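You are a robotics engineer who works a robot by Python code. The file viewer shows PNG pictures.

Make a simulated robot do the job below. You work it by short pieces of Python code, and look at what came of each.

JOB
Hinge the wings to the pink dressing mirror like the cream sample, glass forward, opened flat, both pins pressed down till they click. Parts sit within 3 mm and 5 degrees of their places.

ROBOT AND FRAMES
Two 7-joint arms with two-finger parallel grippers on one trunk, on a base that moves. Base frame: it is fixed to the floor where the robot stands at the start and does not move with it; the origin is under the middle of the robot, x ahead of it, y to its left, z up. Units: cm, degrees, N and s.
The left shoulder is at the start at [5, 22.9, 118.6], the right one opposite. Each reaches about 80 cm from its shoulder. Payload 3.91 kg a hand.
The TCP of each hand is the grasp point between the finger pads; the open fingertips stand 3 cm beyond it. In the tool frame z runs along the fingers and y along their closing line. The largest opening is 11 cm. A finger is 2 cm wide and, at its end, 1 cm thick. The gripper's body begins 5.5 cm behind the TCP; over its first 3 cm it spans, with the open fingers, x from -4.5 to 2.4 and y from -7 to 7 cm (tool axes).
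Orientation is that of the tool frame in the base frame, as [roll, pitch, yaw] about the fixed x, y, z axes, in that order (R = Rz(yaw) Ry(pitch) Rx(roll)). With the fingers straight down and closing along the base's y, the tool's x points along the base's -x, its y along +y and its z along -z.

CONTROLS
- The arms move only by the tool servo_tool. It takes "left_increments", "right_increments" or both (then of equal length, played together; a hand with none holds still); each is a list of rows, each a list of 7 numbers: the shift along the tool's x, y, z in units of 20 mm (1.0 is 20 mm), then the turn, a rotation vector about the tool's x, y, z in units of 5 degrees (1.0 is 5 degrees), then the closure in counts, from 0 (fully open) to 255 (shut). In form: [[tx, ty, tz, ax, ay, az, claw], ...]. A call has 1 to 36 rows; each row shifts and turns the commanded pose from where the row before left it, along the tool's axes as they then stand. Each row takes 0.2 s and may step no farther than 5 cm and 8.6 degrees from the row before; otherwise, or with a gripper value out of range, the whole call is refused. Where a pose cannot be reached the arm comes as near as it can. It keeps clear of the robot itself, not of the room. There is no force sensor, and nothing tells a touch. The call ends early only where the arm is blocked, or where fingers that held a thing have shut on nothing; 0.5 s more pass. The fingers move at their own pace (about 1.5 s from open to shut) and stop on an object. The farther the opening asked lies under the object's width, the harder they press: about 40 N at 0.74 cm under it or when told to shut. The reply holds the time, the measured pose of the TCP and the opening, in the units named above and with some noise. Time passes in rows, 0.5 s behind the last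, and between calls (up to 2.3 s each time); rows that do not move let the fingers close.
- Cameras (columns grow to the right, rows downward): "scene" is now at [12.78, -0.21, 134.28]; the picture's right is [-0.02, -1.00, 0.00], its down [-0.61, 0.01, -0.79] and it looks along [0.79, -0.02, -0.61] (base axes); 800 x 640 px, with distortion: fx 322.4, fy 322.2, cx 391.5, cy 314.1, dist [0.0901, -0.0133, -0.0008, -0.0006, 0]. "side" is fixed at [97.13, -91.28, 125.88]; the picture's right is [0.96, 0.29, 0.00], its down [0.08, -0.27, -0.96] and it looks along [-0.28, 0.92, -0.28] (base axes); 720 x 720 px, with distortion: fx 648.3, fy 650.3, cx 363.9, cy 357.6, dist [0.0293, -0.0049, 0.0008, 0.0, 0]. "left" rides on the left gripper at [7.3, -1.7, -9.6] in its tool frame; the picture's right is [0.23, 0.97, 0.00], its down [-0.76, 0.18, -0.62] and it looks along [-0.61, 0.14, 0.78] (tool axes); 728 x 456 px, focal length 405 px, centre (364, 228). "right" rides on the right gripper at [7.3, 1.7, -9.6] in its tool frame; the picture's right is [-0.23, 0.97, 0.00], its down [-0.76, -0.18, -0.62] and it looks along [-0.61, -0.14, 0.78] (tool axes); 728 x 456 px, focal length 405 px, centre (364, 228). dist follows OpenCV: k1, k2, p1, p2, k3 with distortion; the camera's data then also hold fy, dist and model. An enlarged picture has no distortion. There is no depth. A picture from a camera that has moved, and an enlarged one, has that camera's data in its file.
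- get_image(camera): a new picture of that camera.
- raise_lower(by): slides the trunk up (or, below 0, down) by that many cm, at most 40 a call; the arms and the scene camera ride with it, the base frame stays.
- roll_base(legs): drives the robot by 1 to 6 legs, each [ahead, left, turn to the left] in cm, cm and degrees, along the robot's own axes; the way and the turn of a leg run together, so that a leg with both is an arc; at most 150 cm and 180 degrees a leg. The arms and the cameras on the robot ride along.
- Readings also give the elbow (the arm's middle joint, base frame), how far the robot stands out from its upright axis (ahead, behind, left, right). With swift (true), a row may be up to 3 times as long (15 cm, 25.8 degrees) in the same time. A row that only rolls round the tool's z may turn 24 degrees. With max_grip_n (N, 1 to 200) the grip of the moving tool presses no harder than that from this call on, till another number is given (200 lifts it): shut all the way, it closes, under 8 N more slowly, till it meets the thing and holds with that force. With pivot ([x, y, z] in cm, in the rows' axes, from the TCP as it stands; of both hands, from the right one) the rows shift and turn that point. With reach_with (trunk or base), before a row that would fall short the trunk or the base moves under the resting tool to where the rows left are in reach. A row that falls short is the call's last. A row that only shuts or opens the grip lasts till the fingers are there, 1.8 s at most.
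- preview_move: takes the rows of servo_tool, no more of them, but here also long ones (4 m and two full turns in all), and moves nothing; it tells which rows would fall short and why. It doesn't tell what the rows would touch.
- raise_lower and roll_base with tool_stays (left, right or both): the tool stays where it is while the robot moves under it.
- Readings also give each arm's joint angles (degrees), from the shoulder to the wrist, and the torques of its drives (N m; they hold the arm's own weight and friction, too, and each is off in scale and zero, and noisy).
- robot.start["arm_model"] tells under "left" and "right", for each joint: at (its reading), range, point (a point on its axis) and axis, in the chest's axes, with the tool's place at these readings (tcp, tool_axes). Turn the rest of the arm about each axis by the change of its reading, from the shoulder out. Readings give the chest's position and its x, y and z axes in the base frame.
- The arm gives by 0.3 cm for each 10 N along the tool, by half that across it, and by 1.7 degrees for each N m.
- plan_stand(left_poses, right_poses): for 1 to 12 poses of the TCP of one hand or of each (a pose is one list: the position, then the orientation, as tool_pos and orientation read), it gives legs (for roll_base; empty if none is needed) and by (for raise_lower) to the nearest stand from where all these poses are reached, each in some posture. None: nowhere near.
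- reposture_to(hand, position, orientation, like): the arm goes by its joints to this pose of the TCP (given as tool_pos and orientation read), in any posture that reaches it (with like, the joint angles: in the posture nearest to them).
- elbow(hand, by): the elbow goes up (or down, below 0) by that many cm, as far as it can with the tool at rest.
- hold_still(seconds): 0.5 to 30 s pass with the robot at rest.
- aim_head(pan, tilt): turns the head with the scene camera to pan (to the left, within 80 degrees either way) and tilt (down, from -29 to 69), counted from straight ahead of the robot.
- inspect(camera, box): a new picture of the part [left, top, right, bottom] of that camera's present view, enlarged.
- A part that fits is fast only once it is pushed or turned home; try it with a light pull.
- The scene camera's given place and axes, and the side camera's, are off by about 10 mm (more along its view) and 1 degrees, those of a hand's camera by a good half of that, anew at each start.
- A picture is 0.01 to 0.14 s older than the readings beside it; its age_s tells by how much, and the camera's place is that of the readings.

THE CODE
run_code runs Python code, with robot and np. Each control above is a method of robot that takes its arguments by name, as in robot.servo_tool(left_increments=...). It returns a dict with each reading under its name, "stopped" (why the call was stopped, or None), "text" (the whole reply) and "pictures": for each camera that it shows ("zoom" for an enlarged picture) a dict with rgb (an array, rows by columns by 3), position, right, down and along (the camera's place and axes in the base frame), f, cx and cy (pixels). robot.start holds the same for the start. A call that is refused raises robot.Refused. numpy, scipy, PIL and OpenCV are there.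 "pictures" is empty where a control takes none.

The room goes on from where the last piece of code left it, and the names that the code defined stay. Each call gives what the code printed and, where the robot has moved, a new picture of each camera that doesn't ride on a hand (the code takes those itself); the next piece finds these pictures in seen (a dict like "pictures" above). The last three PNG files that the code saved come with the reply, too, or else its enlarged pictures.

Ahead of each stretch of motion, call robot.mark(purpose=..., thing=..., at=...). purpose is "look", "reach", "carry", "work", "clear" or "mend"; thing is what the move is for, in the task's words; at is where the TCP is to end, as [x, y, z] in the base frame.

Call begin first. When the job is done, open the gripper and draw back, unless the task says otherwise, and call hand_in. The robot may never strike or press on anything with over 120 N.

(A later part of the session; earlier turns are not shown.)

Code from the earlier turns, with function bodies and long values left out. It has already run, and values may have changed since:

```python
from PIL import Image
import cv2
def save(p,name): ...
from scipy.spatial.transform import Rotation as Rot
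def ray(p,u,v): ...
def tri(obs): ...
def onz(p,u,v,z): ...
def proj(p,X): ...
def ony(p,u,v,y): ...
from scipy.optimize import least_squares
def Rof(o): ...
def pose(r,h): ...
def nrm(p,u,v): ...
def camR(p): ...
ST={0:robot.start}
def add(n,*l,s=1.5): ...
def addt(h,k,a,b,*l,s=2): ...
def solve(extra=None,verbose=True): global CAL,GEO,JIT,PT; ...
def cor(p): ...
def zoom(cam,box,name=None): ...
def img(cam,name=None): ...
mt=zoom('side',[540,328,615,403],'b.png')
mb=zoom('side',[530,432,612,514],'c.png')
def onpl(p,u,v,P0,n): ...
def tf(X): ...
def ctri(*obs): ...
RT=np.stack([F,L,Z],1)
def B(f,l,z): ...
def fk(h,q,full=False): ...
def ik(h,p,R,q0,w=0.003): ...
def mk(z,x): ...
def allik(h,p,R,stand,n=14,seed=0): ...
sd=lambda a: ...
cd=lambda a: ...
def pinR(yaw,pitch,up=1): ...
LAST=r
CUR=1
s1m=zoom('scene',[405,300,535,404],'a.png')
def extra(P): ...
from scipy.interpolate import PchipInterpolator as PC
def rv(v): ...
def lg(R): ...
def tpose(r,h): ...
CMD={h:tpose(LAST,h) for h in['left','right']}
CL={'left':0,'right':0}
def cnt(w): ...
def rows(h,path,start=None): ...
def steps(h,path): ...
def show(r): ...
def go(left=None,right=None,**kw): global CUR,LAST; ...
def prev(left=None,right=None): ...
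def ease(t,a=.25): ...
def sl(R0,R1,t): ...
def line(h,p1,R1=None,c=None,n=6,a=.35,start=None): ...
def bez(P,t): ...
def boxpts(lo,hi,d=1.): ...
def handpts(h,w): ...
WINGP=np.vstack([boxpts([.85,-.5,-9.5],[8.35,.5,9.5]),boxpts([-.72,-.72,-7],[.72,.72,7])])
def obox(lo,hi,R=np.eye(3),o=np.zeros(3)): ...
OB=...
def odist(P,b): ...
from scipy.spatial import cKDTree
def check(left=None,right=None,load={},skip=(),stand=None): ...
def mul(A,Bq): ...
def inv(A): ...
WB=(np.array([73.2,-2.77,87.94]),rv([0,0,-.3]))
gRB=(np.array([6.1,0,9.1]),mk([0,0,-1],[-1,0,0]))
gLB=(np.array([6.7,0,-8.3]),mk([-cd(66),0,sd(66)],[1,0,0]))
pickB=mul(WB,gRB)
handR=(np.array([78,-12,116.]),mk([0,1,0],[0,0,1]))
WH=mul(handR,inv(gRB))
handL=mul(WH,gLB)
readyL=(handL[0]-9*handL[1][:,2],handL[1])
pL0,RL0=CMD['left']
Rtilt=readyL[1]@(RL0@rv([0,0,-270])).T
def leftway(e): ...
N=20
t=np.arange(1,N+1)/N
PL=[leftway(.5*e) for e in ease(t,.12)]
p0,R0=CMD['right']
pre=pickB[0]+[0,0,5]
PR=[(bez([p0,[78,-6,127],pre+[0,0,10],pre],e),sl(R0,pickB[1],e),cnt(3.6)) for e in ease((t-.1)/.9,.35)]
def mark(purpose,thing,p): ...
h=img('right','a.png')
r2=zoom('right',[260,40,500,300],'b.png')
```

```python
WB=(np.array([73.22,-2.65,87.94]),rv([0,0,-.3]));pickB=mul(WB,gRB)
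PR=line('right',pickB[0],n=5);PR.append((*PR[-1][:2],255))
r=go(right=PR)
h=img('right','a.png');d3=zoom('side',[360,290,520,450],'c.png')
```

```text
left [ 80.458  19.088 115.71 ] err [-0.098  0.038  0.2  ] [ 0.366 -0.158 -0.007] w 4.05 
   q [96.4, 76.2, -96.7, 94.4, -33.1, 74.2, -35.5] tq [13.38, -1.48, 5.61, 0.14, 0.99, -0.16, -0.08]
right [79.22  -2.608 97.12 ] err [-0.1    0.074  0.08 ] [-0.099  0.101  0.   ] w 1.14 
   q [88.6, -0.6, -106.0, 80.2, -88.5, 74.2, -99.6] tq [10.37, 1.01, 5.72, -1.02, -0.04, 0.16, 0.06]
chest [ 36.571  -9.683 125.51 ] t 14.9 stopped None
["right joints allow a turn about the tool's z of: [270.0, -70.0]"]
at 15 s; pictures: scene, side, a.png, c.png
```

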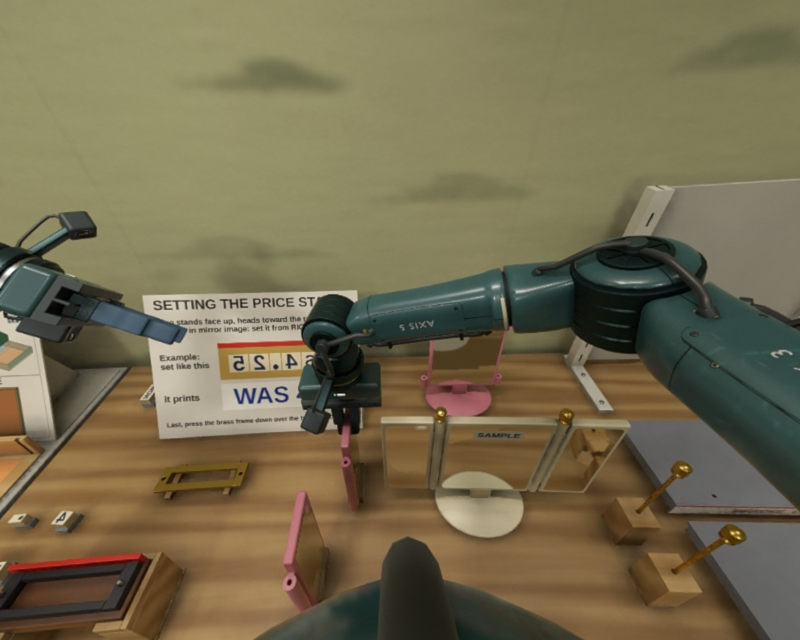

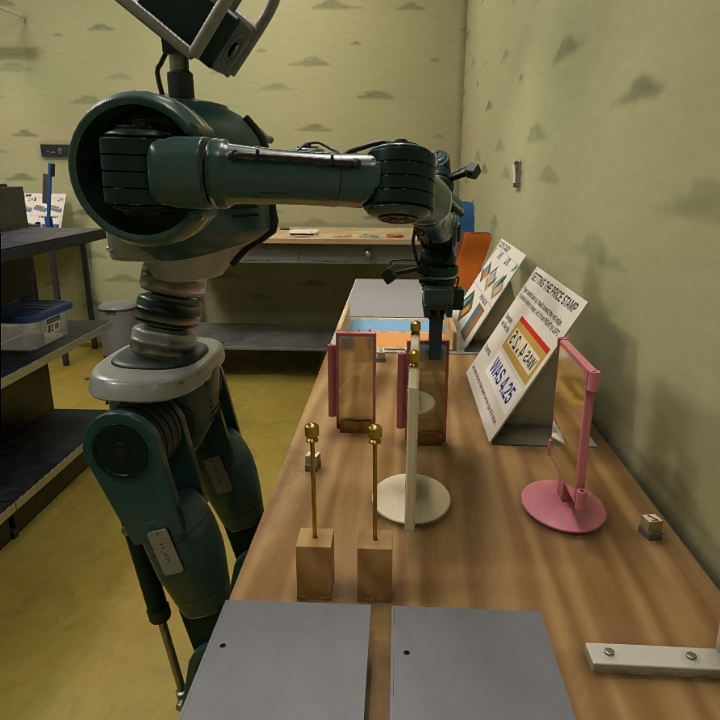

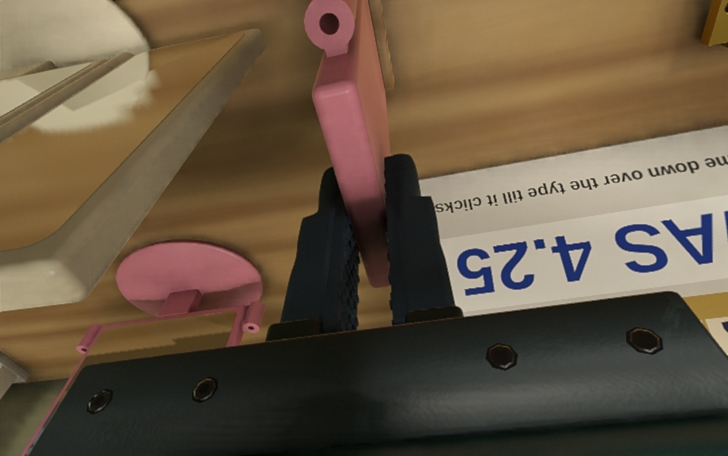

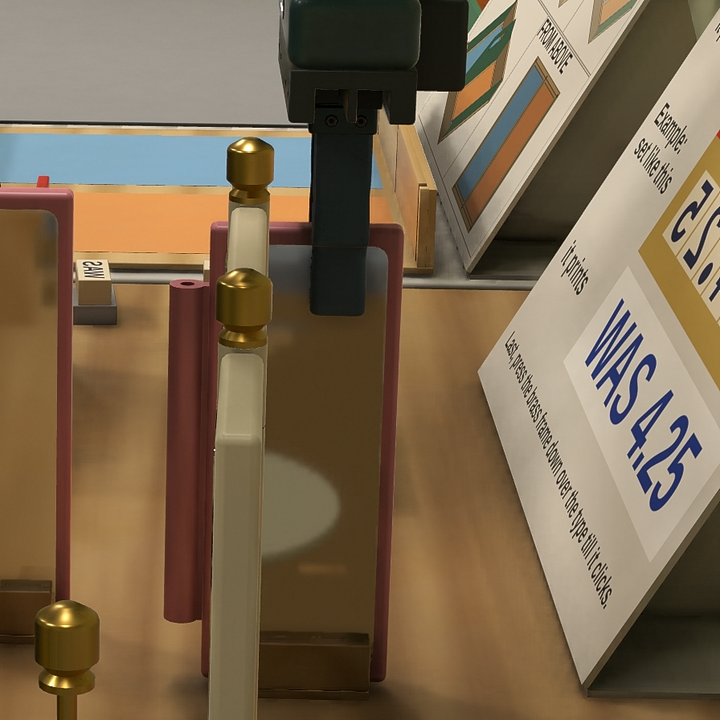

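```python
gRB=mul(inv(WB),tpose(LAST,'right'));gRB=(gRB[0]*[1,0,1],mk([0,0,-1],[-1,0,0]));print(gRB[0])
WH=mul(handR,inv(gRB));handL=mul(WH,gLB)
def inhand(g,P=WINGP): Ti=inv(g);return P@Ti[1].T+Ti[0]
N=25;t=np.arange(1,N+1)/N
p0,R0=CMD['right']
sp=PC([0,.08,.2,.38,.62,1],[p0,p0+[0,0,1.2],p0+[0,0,6.5],[80.5,-2.8,112.5],[80.5,-7,116.5],handR[0]])
PR=[(sp(x),sl(R0,handR[1],ease((x-.25)/.75,.2)),255) for x in t]
PL=[leftway(.5+.5*e) for e in ease(t,.2)]
check(PL,PR,load={'right':inhand(gRB)},skip=['wingB','holdB']);prev(PL,PR)
```

```text
[6.   0.   9.18]
{('right', 'sample'): (1.3, 0), ('rightload', 'table'): (0.7, 0), ('rightload', 'wingA'): (3.1, 10), ('rightload', 'holdA'): (5.6, 0), ('rightload', 'sample'): (4.6, 5), ('left', 'rightall'): (3.5, 20)}
{'left': array([  77.,   67., -113.,   91.,   29.,   83.,   47.]), 'right': array([ 55.,  48., -65., 111., -30.,  35., -80.])}
left steps (np.float64(0.55), np.float64(7.33))
right steps (np.float64(2.33), np.float64(7.99))
every row is in reach
at 15 s; pictures: scene, side
```

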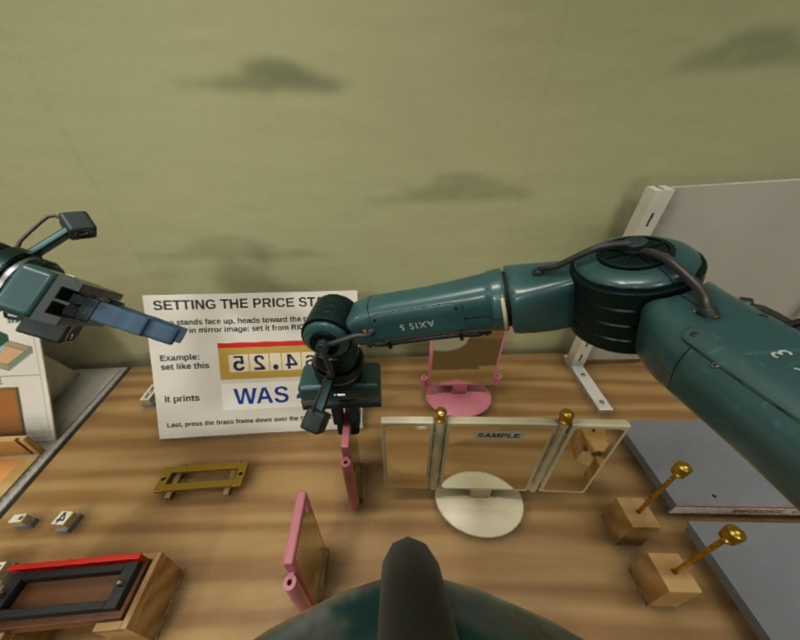

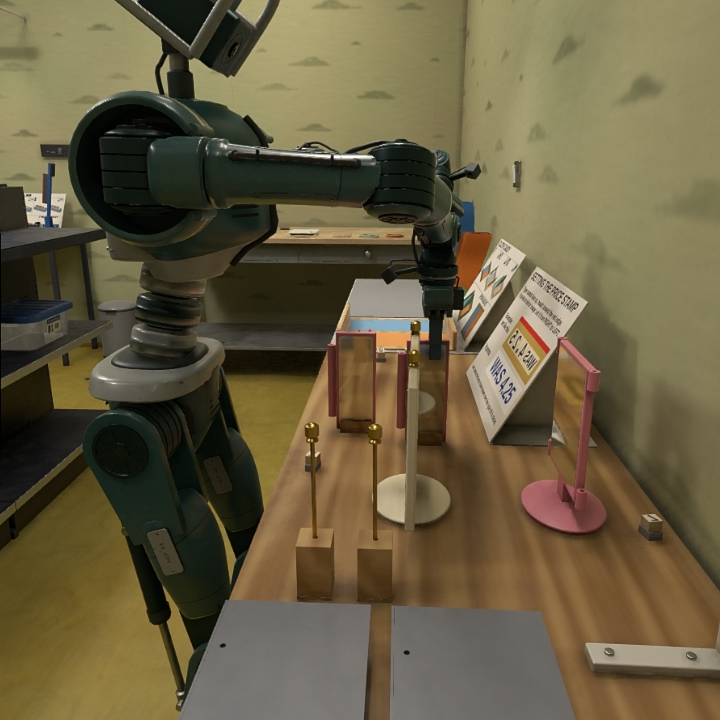

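```python
mark('carry','wing',handR[0])
r=go(PL,PR);del OB['wingB']
h4l=img('left','a.png');h4r=img('right','b.png');s4=zoom('scene',[200,220,500,440],'c.png')
```

```text
left [ 78.01   13.696 112.01 ] err [0.01  0.074 0.271] [ 0.1    0.04  -0.109] w 4.05 
   q [78.1, 66.7, -114.7, 91.0, 29.2, 83.2, 46.5] tq [14.88, 2.92, 4.6, 1.72, 0.75, 0.65, -0.02]
right [ 78.    -12.173 115.98 ] err [ 0.    -0.173 -0.02 ] [-0.297  0.043  0.1  ] w 1.14 
   q [55.7, 48.5, -65.2, 111.0, -30.1, 34.7, -79.4] tq [8.48, 2.7, 6.65, 2.14, 0.64, 0.03, -0.04]
chest [ 36.45   -9.714 125.44 ] t 20.3 stopped None
["left joints allow a turn about the tool's z of: [230.0, -130.0]", "right joints allow a turn about the tool's z of: [320.0, -120.0]"]
at 20 s; pictures: scene, side, a.png, b.png, c.png
```

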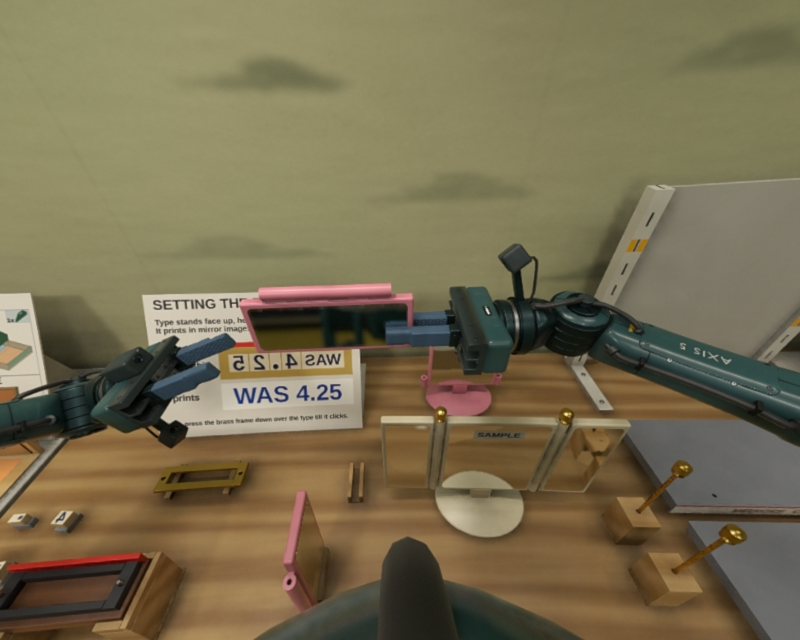

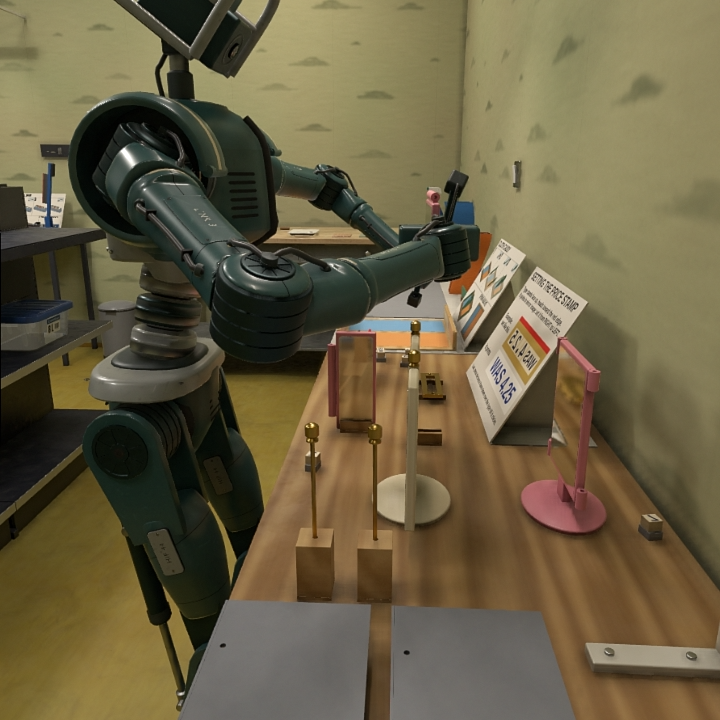

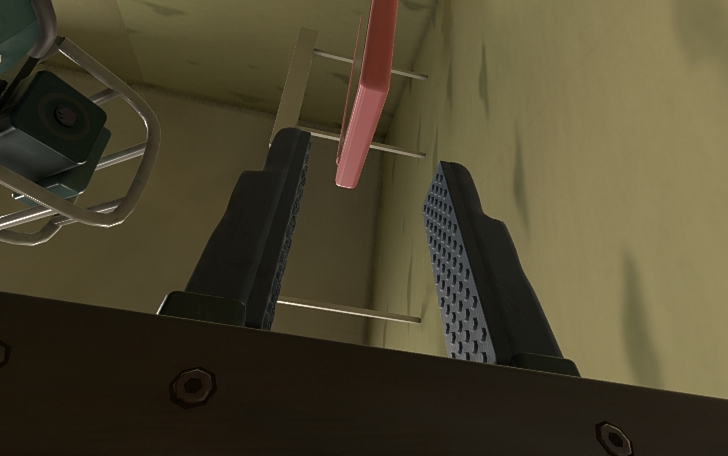

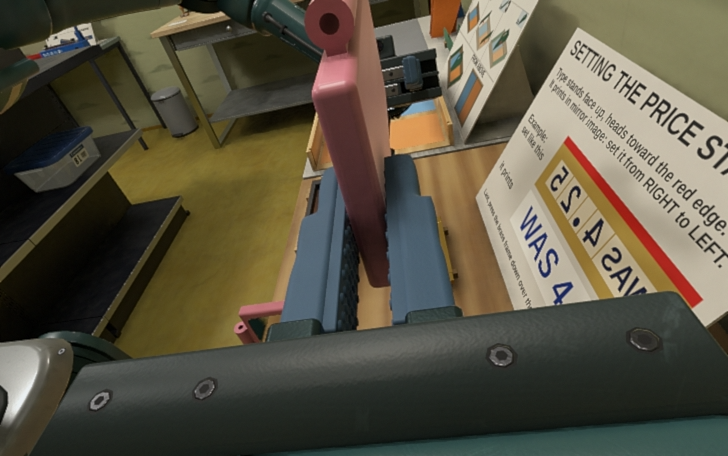

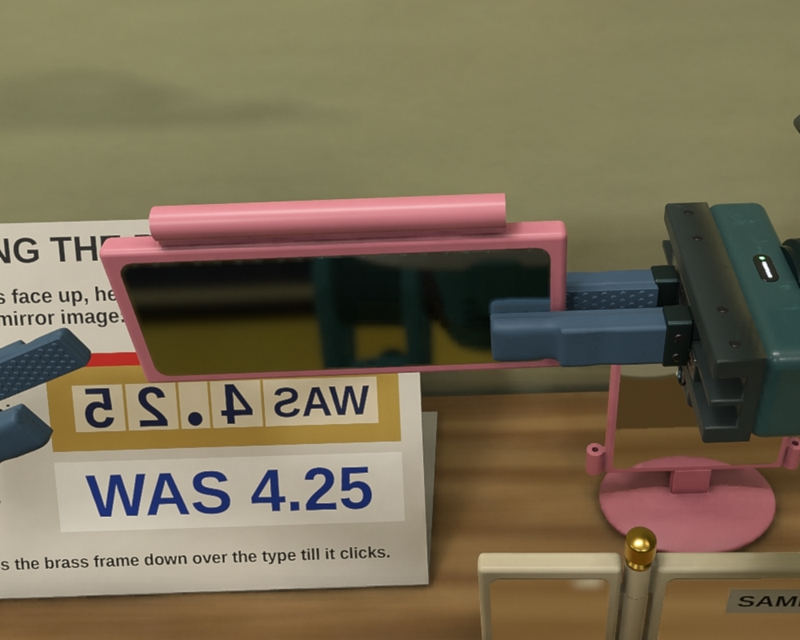

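```python
def pj(p,X):
    c=cor(p);Q=np.atleast_2d(X)@RT.T-c['position'];z=Q@c['along']
    return np.stack([c['cx']+c['f']*(Q@c['right'])/z,c['cy']+c['f']*(Q@c['down'])/z],1)
def circ(r,z,n=40): a=np.linspace(0,2*np.pi,n+1);return np.stack([r*np.cos(a),r*np.sin(a),0*a+z],1)
def T(W,P): return np.atleast_2d(P)@W[1].T+W[0]
def winglines(W):
    Ls=[circ(.73,7),circ(.73,-7),circ(.29,7),circ(.29,-7)]
    for y in(-.5,.5): Ls.append(np.array([[.85,y,-9.5],[8.35,y,-9.5],[8.35,y,9.5],[.85,y,9.5],[.85,y,-9.5]]))
    return [T(W,l) for l in Ls]
def padlines(r,h):
    w=r[h+'_gripper_width']/2+.088;return [T(tpose(r,h),np.array([[1,s*w,-3],[1,s*w,3],[-1,s*w,3],[-1,s*w,-3]])) for s in(1,-1)]
def over(p,lines,name,col=(0,255,0)):
    im=p['rgb'].copy()
    for l in lines: cv2.polylines(im,[np.round(pj(p,l)*16).astype(np.int32)],False,col,1,cv2.LINE_AA,4)
    Image.fromarray(im).save(name)
WH=mul(tpose(LAST,'right'),inv(gRB))
l4=zoom('left',[230,30,510,205])
over(l4,winglines(WH)+padlines(LAST,'left'),'a.png');over(s4,winglines(WH)+padlines(LAST,'left')+padlines(LAST,'right'),'b.png')
print(mul(WH,gLB))
```

```text
(array([ 77.969,   5.303, 115.19 ]), array([[ 0.   ,  1.   ,  0.002],
       [-0.411,  0.002, -0.911],
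       [-0.911, -0.001,  0.411]]))
at 20 s; pictures: a.png, b.png
```

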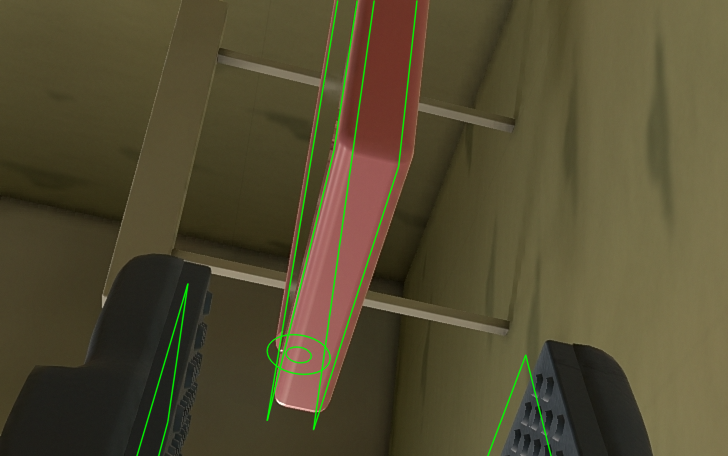

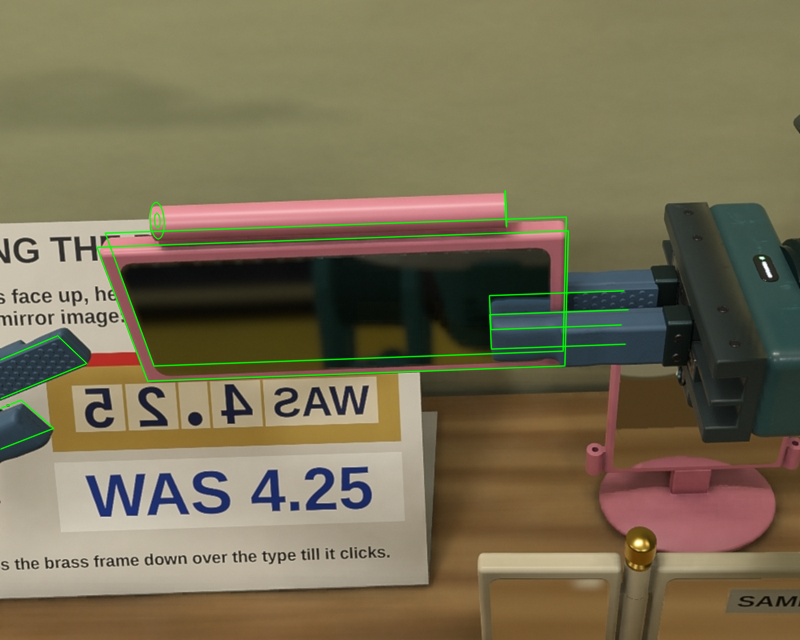

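```python
MOUNT={}
for hh,p in[('left',h0_left),('right',h0_right)]:
    c=cor(p);MOUNT[hh]=mul(inv(pose(ST[0],hh)),(c['position'],np.stack([c['right'],c['down'],c['along']],1)))
cor0=cor
def cor(p):
    if p['cam'] in MOUNT:
        t_,R=mul(pose(ST[p['st']],p['cam']),MOUNT[p['cam']]);q=dict(p);q['position']=t_;q['right'],q['down'],q['along']=R.T;return q
    return cor0(p)
WH2=(WH[0]+[-.2,0,0],WH[1])
over(l4,winglines(WH2)+padlines(LAST,'left'),'a.png')
over(h4r,winglines(WH)+padlines(LAST,'right'),'b.png')
```

```text
at 20 s; pictures: a.png, b.png
```

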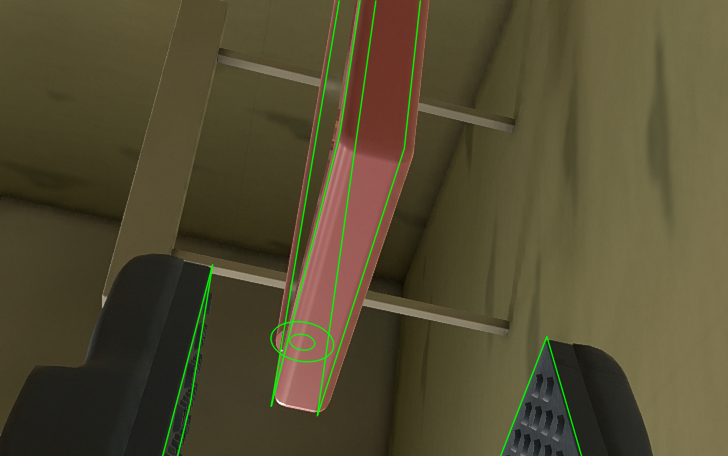

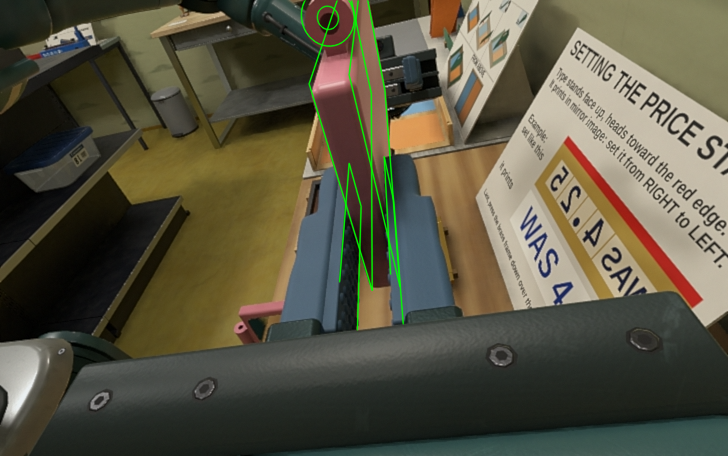

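```python
def sync(h): CMD[h]=tpose(LAST,h)
sync('left');sync('right')
WH2=(WH[0]+[-.12,0,-.05],WH[1]);handL=mul(WH2,gLB)
mark('reach','wing',handL[0])
PL=line('left',*handL,n=7);PL.append((*PL[-1][:2],255))
r=go(left=PL)
h5l=img('left','a.png');s5=zoom('scene',[200,240,440,400],'c.png')
```

```text
left [ 77.778   5.458 115.07 ] err [-0.071  0.155 -0.07 ] [-0.003  0.08   0.374] w 1.14 
   q [80.4, 62.5, -112.3, 102.5, 34.0, 68.5, 41.8] tq [13.8, 1.73, 4.36, 2.73, 0.47, 0.92, 0.0]
right [ 77.902 -11.952 116.05 ] err [-0.098  0.221  0.07 ] [ 0.297 -0.042  0.2  ] w 1.14 
   q [55.5, 48.2, -65.0, 110.8, -29.9, 34.9, -79.8] tq [8.87, 2.5, 6.59, 1.49, 0.53, -0.28, 0.08]
chest [ 36.462  -9.707 125.4  ] t 23.0 stopped None
["left joints allow a turn about the tool's z of: [290.0, -140.0]"]
at 23 s; pictures: scene, side, a.png, c.png
```

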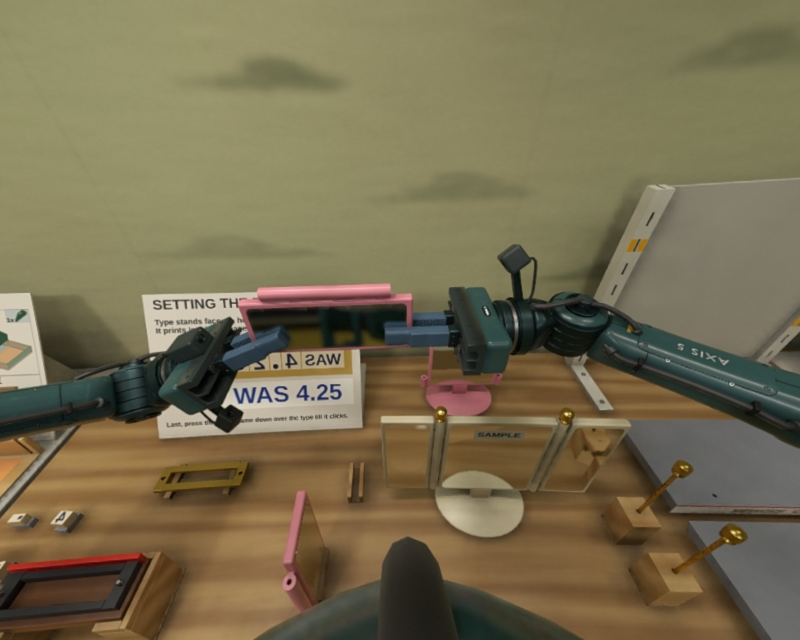

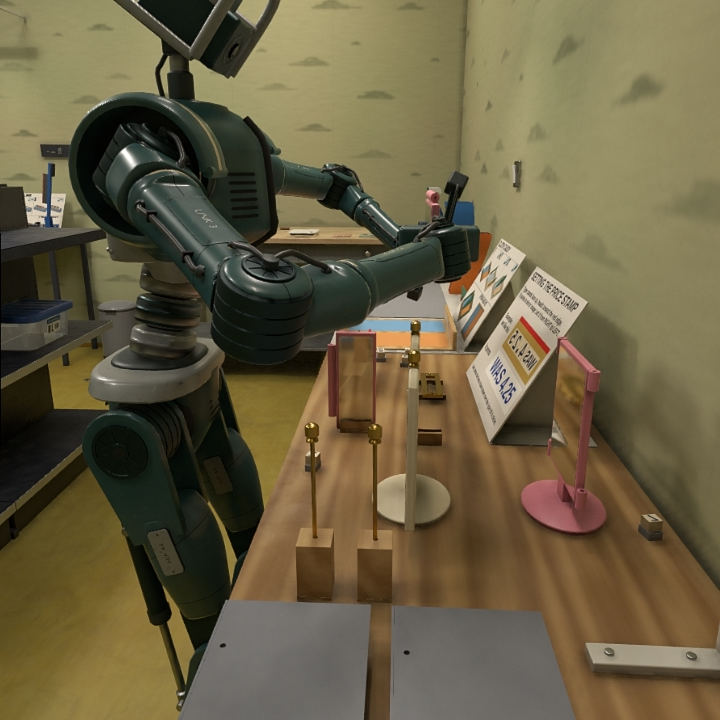

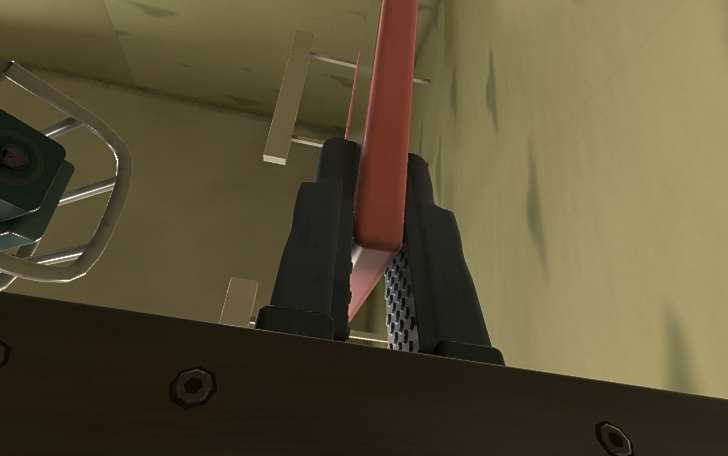

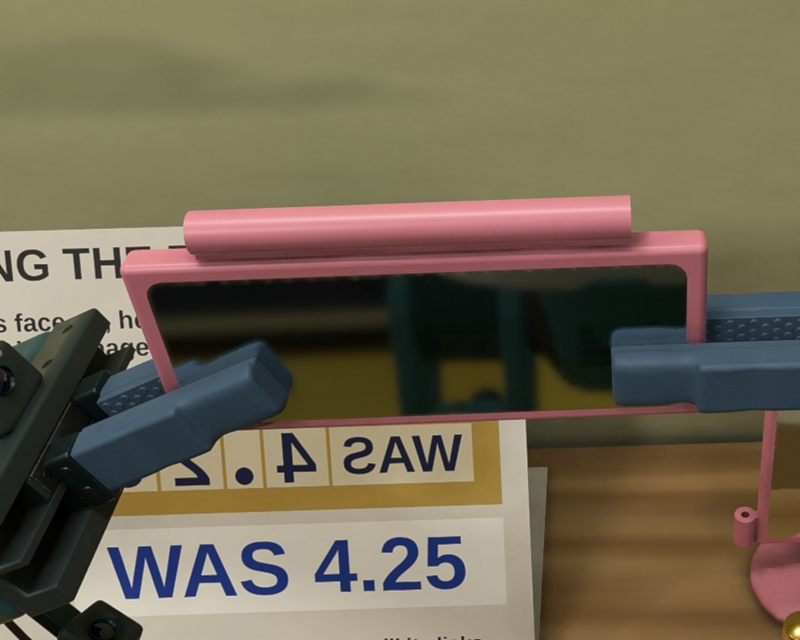

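```python
sync('right')
ML=tf(PT['ML']);MR=tf(PT['MR']);myaw=np.degrees(np.arctan2(-(ML-MR)[0],(ML-MR)[1]));print(myaw)
WLs=(np.array([97.02,-17.27,92.35]),rv([0,0,myaw])@mk([0,0,-1],[0,1,0]))
preWL=(WLs[0]+[-2.0,0.2,0],WLs[1]);preL=mul(preWL,gLB)
HEAD=np.array([-.28,0,2.25])
Rp=pinR(50,55);grab1=(tf(PT['p1'])-Rp@HEAD,Rp);pre1=grab1[0]-4*Rp[:,2]
p0,R0=CMD['right'];c4=cnt(4)
PR0=[(p0,R0,c4)]
N=24;t=np.arange(1,N+1)/N
PR=[(bez([p0,p0+[0,-20,0],[62,-46,118],pre1-6*Rp[:,2],pre1],e),sl(R0,Rp,ease((e-.1)/.9,.2)),c4) for e in ease(t,.3)]
q0,Q0=CMD['left']
PL=[(bez([q0,[88,4,116],[89,-8,110],preL[0]+[-5,0,0],preL[0]],e),sl(Q0,preL[1],ease((e-.03)/.92,.12)),255) for e in ease((t-.2)/.8,.2)]
check(PL,PR,load={'left':inhand(gLB)});prev(PL,PR)
```

```text
-0.1944198392444006
{('left', 'mirror'): (4.0, 21), ('left', 'sign'): (3.9, 23), ('leftload', 'table'): (4.8, 21), ('leftload', 'mirror'): (0.6, 23), ('leftload', 'sign'): (5.1, 20), ('right', 'pin1'): (2.5, 23), ('right', 'pin2'): (5.3, 22), ('leftall', 'right'): (1.5, 0)}
{'left': array([ 105.,   -2., -147.,   54.,  -10.,   49.,  107.]), 'right': array([ 26., 128., -70., 132., -23.,  26., -95.])}
left steps (np.float64(2.25), np.float64(7.26))
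right steps (np.float64(4.03), np.float64(5.56))
every row is in reach
at 23 s; pictures: scene, side
```

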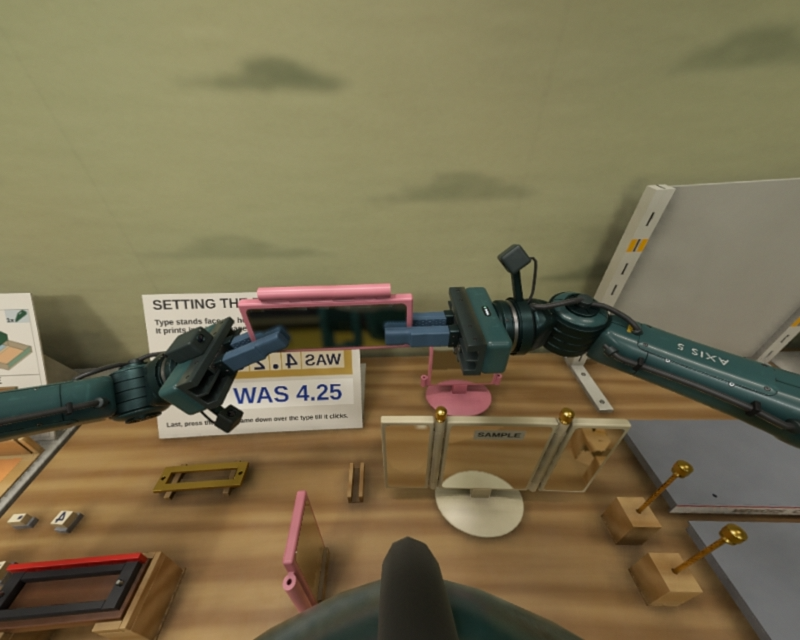

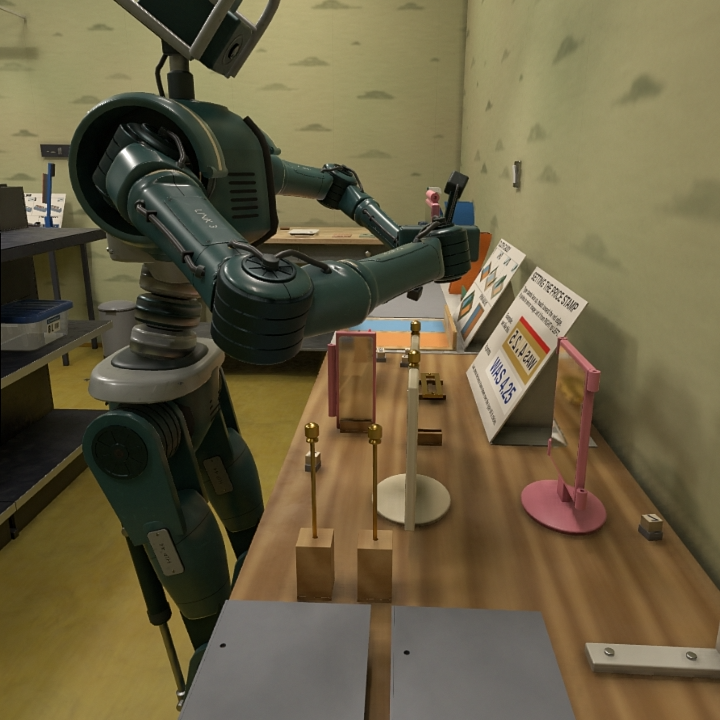

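```python
preWL=(WLs[0]+[-2.3,0.3,0],WLs[1]);preL=mul(preWL,gLB)
Rp=pinR(68,55);grab1=(tf(PT['p1'])-Rp@HEAD,Rp);pre1=grab1[0]-2*Rp[:,2]+[0,0,2]
PR=[(bez([p0,p0+[0,-20,0],[66,-47,118],pre1+[0,0,6],pre1],e),sl(R0,Rp,ease((e-.1)/.9,.2)),c4) for e in ease(t,.3)]
PL=[(bez([q0,[88,4,116],[89,-8,110],preL[0]+[-5,0,0],preL[0]],e),sl(Q0,preL[1],ease((e-.03)/.92,.12)),255) for e in ease((t-.2)/.8,.2)]
check(PL,PR,load={'left':inhand(gLB)})
mark('clear','wing',p0+[0,-6,0])
r=go(right=PR0)
assert r['right_gripper_width']>3 and 1<r['left_gripper_width']<1.3
mark('carry','wing',mul(WLs,gLB)[0])
r=go(PL,PR)
s6=zoom('scene',[370,295,490,415],'a.png');d6=zoom('side',[500,320,640,470],'b.png');h6=img('right','c.png')
```

```text
{('left', 'mirror'): (4.1, 22), ('left', 'sign'): (4.1, 23), ('leftload', 'table'): (4.8, 21), ('leftload', 'mirror'): (0.9, 23), ('leftload', 'sign'): (5.0, 20), ('right', 'pin1'): (2.0, 23), ('right', 'pin2'): (4.2, 23), ('leftall', 'right'): (1.5, 0)}
{'left': array([ 106.,   -1., -147.,   56.,  -10.,   48.,  107.]), 'right': array([ 32., 120., -65., 126., -37.,  43., -92.])}
left steps (np.float64(2.23), np.float64(7.26))
right steps (np.float64(3.88), np.float64(4.88))
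left [ 77.693   5.366 114.87 ] err [-0.156  0.063 -0.27 ] [0.097 0.039 0.182] w 1.14 
   q [80.5, 62.5, -112.4, 102.4, 33.7, 68.5, 42.0] tq [16.21, 0.9, 4.99, 1.85, 0.94, 1.05, 0.01]
right [ 77.94  -11.962 116.1  ] err [ 0.039 -0.01   0.05 ] [-0.07  -0.071  0.2  ] w 4.04 
   q [55.5, 48.2, -65.0, 110.8, -29.9, 35.0, -79.7] tq [7.98, 2.52, 5.95, 2.04, 0.39, 0.0, 0.01]
chest [ 36.472  -9.709 125.4  ] t 23.8 stopped None
["right joints allow a turn about the tool's z of: [320.0, -120.0]"]
left [ 94.611 -10.164 100.51 ] err [-0.132  0.106 -0.14 ] [0.1   0.091 0.054] w 1.14 
   q [101.6, 3.7, -134.8, 56.1, -27.8, 50.3, 115.1] tq [25.32, 0.98, 3.52, -3.05, 0.32, -0.17, 0.07]
right [ 61.951 -48.618 104.09 ] err [-0.086 -0.12   0.061] [ 0.247 -0.188 -0.158] w 4.04 
   q [30.3, 121.2, -65.4, 125.5, -34.6, 42.1, -94.6] tq [1.81, 9.57, 4.0, -1.31, 0.33, 0.36, -0.04]
chest [ 36.474  -9.7   125.45 ] t 28.9 stopped None
["left joints allow a turn about the tool's z of: [300.0, -60.0]", "right joints allow a turn about the tool's z of: [330.0, -90.0]"]
at 29 s; pictures: scene, side, a.png, b.png, c.png
```

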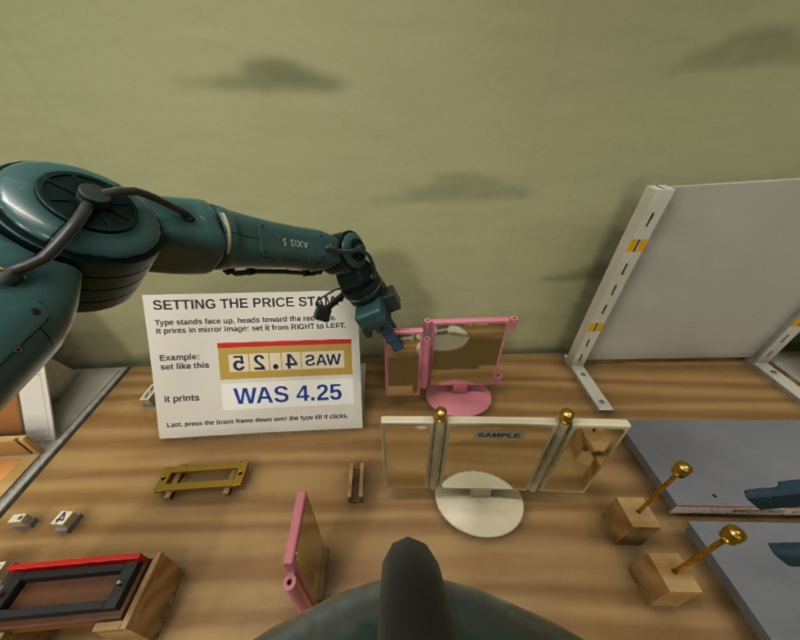

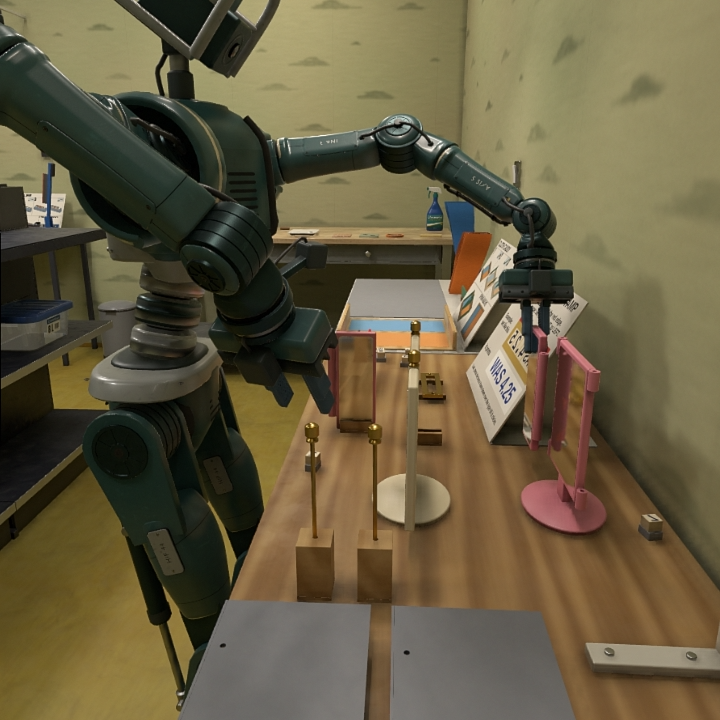

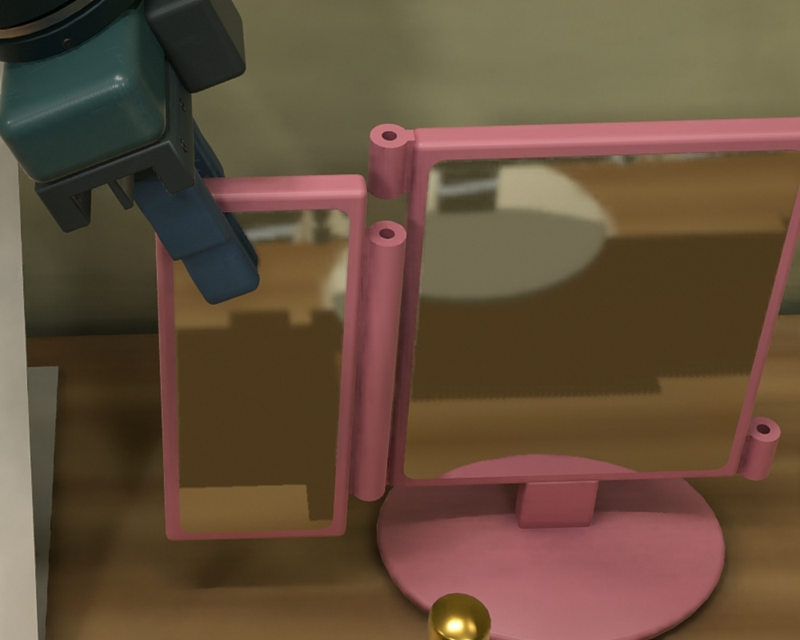

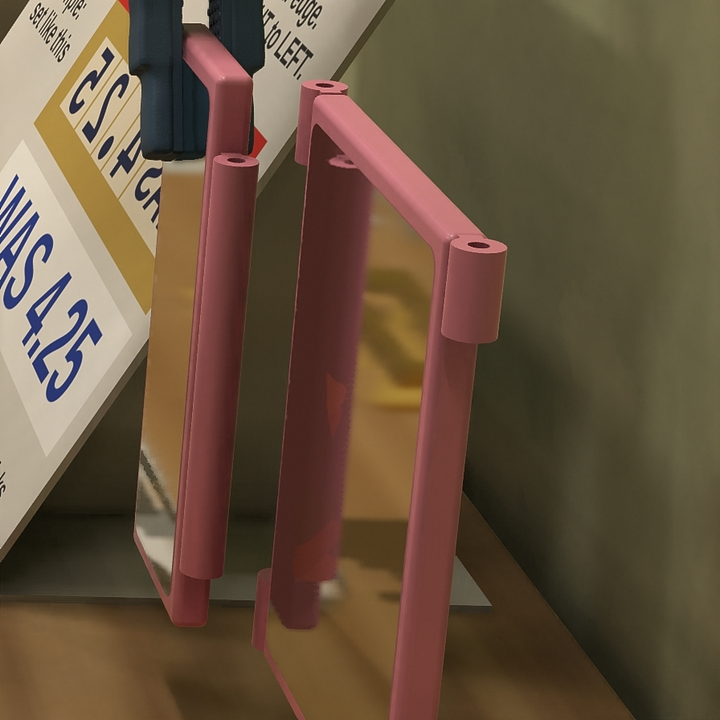

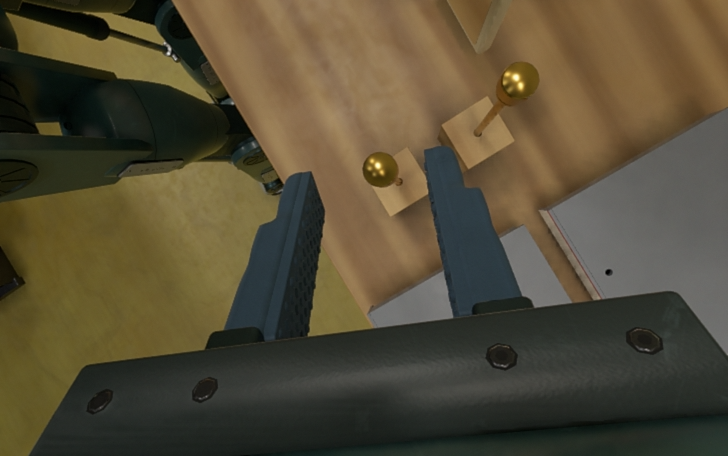

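```python
from scipy.ndimage import map_coordinates,gaussian_filter
def camT(p):
    c=cor(p);return RT.T@c['position'],RT.T@np.stack([c['right'],c['down'],c['along']],1)@rv(FIX.get((p['cam'],p['st']),np.zeros(3)))
FIX={}
def pj(p,X,cam=None):
    t_,R=cam or camT(p);Q=(np.atleast_2d(X)-t_)@R;return np.stack([p['cx']+p['f']*Q[:,0]/Q[:,2],p['cy']+p['f']*Q[:,1]/Q[:,2]],1)
def prim(W,c,q):
    cl=(c-W[0])@W[1];a0=np.arctan2(cl[1],cl[0]);k=q[0]
    if k=='arc':   # radius,z,from,to (deg from the side facing the camera)
        a=a0+np.radians(np.linspace(q[3],q[4],q[5] if len(q)>5 else 14));P=np.stack([q[1]*np.cos(a),q[1]*np.sin(a),0*a+q[2]],1);D=np.stack([-np.sin(a),np.cos(a),0*a],1)
    elif k=='sil': # radius,z0,z1,side(+1: picture right for z up)
        a=a0+q[4]*np.arccos(q[1]/np.hypot(*cl[:2]));z=np.linspace(q[2],q[3],int(min(24,6+3*abs(q[3]-q[2]))));P=np.stack([0*z+q[1]*np.cos(a),0*z+q[1]*np.sin(a),z],1);D=np.tile([0,0,1.],(len(z),1))
    else:
        P=np.linspace(q[1],q[2],16);D=np.tile(P[1]-P[0],(16,1))
    return T(W,P),D@W[1].T
def model2d(p,items,cam=None):
    cam=cam or camT(p);U=[];Nn=[]
    for W,q in items:
        P,D=prim(W,cam[0],q);u=pj(p,P,cam);d=pj(p,P+1e-3*D,cam)-u;d/=np.linalg.norm(d,axis=1)[:,None];U.append(u);Nn.append(np.stack([-d[:,1],d[:,0]],1))
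    return np.vstack(U),np.vstack(Nn)
def search(p,U,Nn,k):
    if 'sm' not in p: p['sm']=gaussian_filter(p['rgb'].astype(float),(.8,.8,0))
    s=np.arange(-k-1,k+1.01,.25);Q=U[:,None]+s[None,:,None]*Nn[:,None]
    V=np.stack([map_coordinates(p['sm'][...,c],[Q[...,1],Q[...,0]],order=1,mode='nearest') for c in range(3)],-1)
    G=np.linalg.norm(V[:,8:]-V[:,:-8],axis=2);s=s[4:-4];i=G.argmax(1);g=G.max(1)
    ok=(i>0)&(i<len(s)-1)&(g>7)&(U[:,0]>2)&(U[:,1]>2)&(U[:,0]<p['rgb'].shape[1]-3)&(U[:,1]<p['rgb'].shape[0]-3)
    return U+s[i][:,None]*Nn,ok
def fit(fn,x0,sig,ks=(7,5,3,2.5),out=None):
    x=np.array(x0,float);x0=x.copy()
    for k in ks:
        tg=[]
        for p,items,cam in fn(x):
            U,Nn=model2d(p,items,cam);tg.append((*search(p,U,Nn,k),Nn))
        def f(x):
            return np.concatenate([((model2d(p,it,cam)[0]-E)*Nn).sum(1)*ok for (p,it,cam),(E,ok,Nn) in zip(fn(x),tg)]+[(x-x0)/sig*.5])
        s=least_squares(f,x,loss='cauchy',f_scale=max(.5,k/5));x=s.x
    print('fit med',np.median(np.abs(s.fun[s.fun!=0])).round(2),'n',(s.fun!=0).sum(),'of',len(s.fun),'sd',np.sqrt(np.diag(np.linalg.inv(s.jac.T@s.jac+1e-9*np.eye(len(x))))))
    if out:
        for (p,it,cam),(E,ok,_),nm in zip(fn(x),tg,out):
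            im=p['rgb'].copy()
            for u,e,o in zip(model2d(p,it,cam)[0],E,ok): cv2.circle(im,tuple(int(v) for v in np.round(u*16)),14,(0,255,0) if o and np.linalg.norm(u-e)<1.3 else (0,120,255),-1,cv2.LINE_AA,4)
            Image.fromarray(im).save(nm)
    return x
def mov(W,x): return (W[0]+x[:3],rv(x[3:6])@W[1])
KR=.73;HR=.29
MW=(np.array([96.995,-25.61,92.35]),rv([0,0,myaw]));HW=8.34
def hinges(M): return mul(M,(np.array([0,HW,0]),np.eye(3))),mul(M,(np.array([0,-HW,0]),np.eye(3)))
# the mirror's own model from the clear early pictures
def fn(x):
    M=mov(MW,np.r_[x[:3],0,0,x[3]]);hw,zt,zg,kr,hr=x[4:9]
    a=mul(M,(np.array([0,hw,0]),np.eye(3)));b=mul(M,(np.array([0,-hw,0]),np.eye(3)))
    t_,R=camT(s1m)
    return [(mt,[(a,('arc',hr,zt,0,335)),(b,('arc',hr,zt,0,335)),(a,('arc',kr,zt,100,260)),(b,('arc',kr,zt,-80,80)),(b,('arc',kr,zg,-80,80)),(a,('arc',kr,zg,-85,-35,6)),(a,('sil',kr,7.3,9.2,-1)),(b,('sil',kr,7.3,9.2,-1)),(b,('sil',kr,7.3,9.2,1))],None),
     (mb,[(b,('arc',hr,-zg,0,335)),(b,('arc',kr,-zg,-80,80)),(b,('arc',kr,-zt,-80,80)),(a,('sil',kr,-9.2,-7.3,-1)),(a,('arc',kr,-zg,-150,-95,6)),(b,('sil',kr,-9.2,-7.3,-1)),(b,('sil',kr,-9.2,-7.3,1))],None),
     (s1m,[(w,q) for w,sg in[(a,-1),(b,1)] for q in[('arc',hr,zt,0,335),('arc',hr,-zg,0,335),('arc',kr,zg,-70,70),('arc',kr,-zt,-70,70),('arc',kr,zt,130,230),('arc',kr,-zg,130,230),('sil',kr,7.3,9.2,sg),('sil',kr,-9.2,-7.3,sg)]],(t_,R@rv(x[9:12])))]
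x=fit(fn,[0,0,0,0,8.34,9.5,7.04,.73,.29,0,0,0],np.array([.1,.02,.1,.5,.1,.1,.1,.1,.1,.1,.1,.1]),ks=(5,3,2),out=['a.png','b.png','c.png']);print(x)
```

```text
fit med 0.24 n 403 of 414 sd [0.016 0.054 0.022 0.022 0.005 0.007 0.006 0.003 0.004 0.011 0.048 0.027]
[ 0.047  0.149 -0.056  0.004  8.339  9.515  7.047  0.705  0.277 -0.021 -0.12   0.002]
at 29 s; pictures: a.png, b.png, c.png
```

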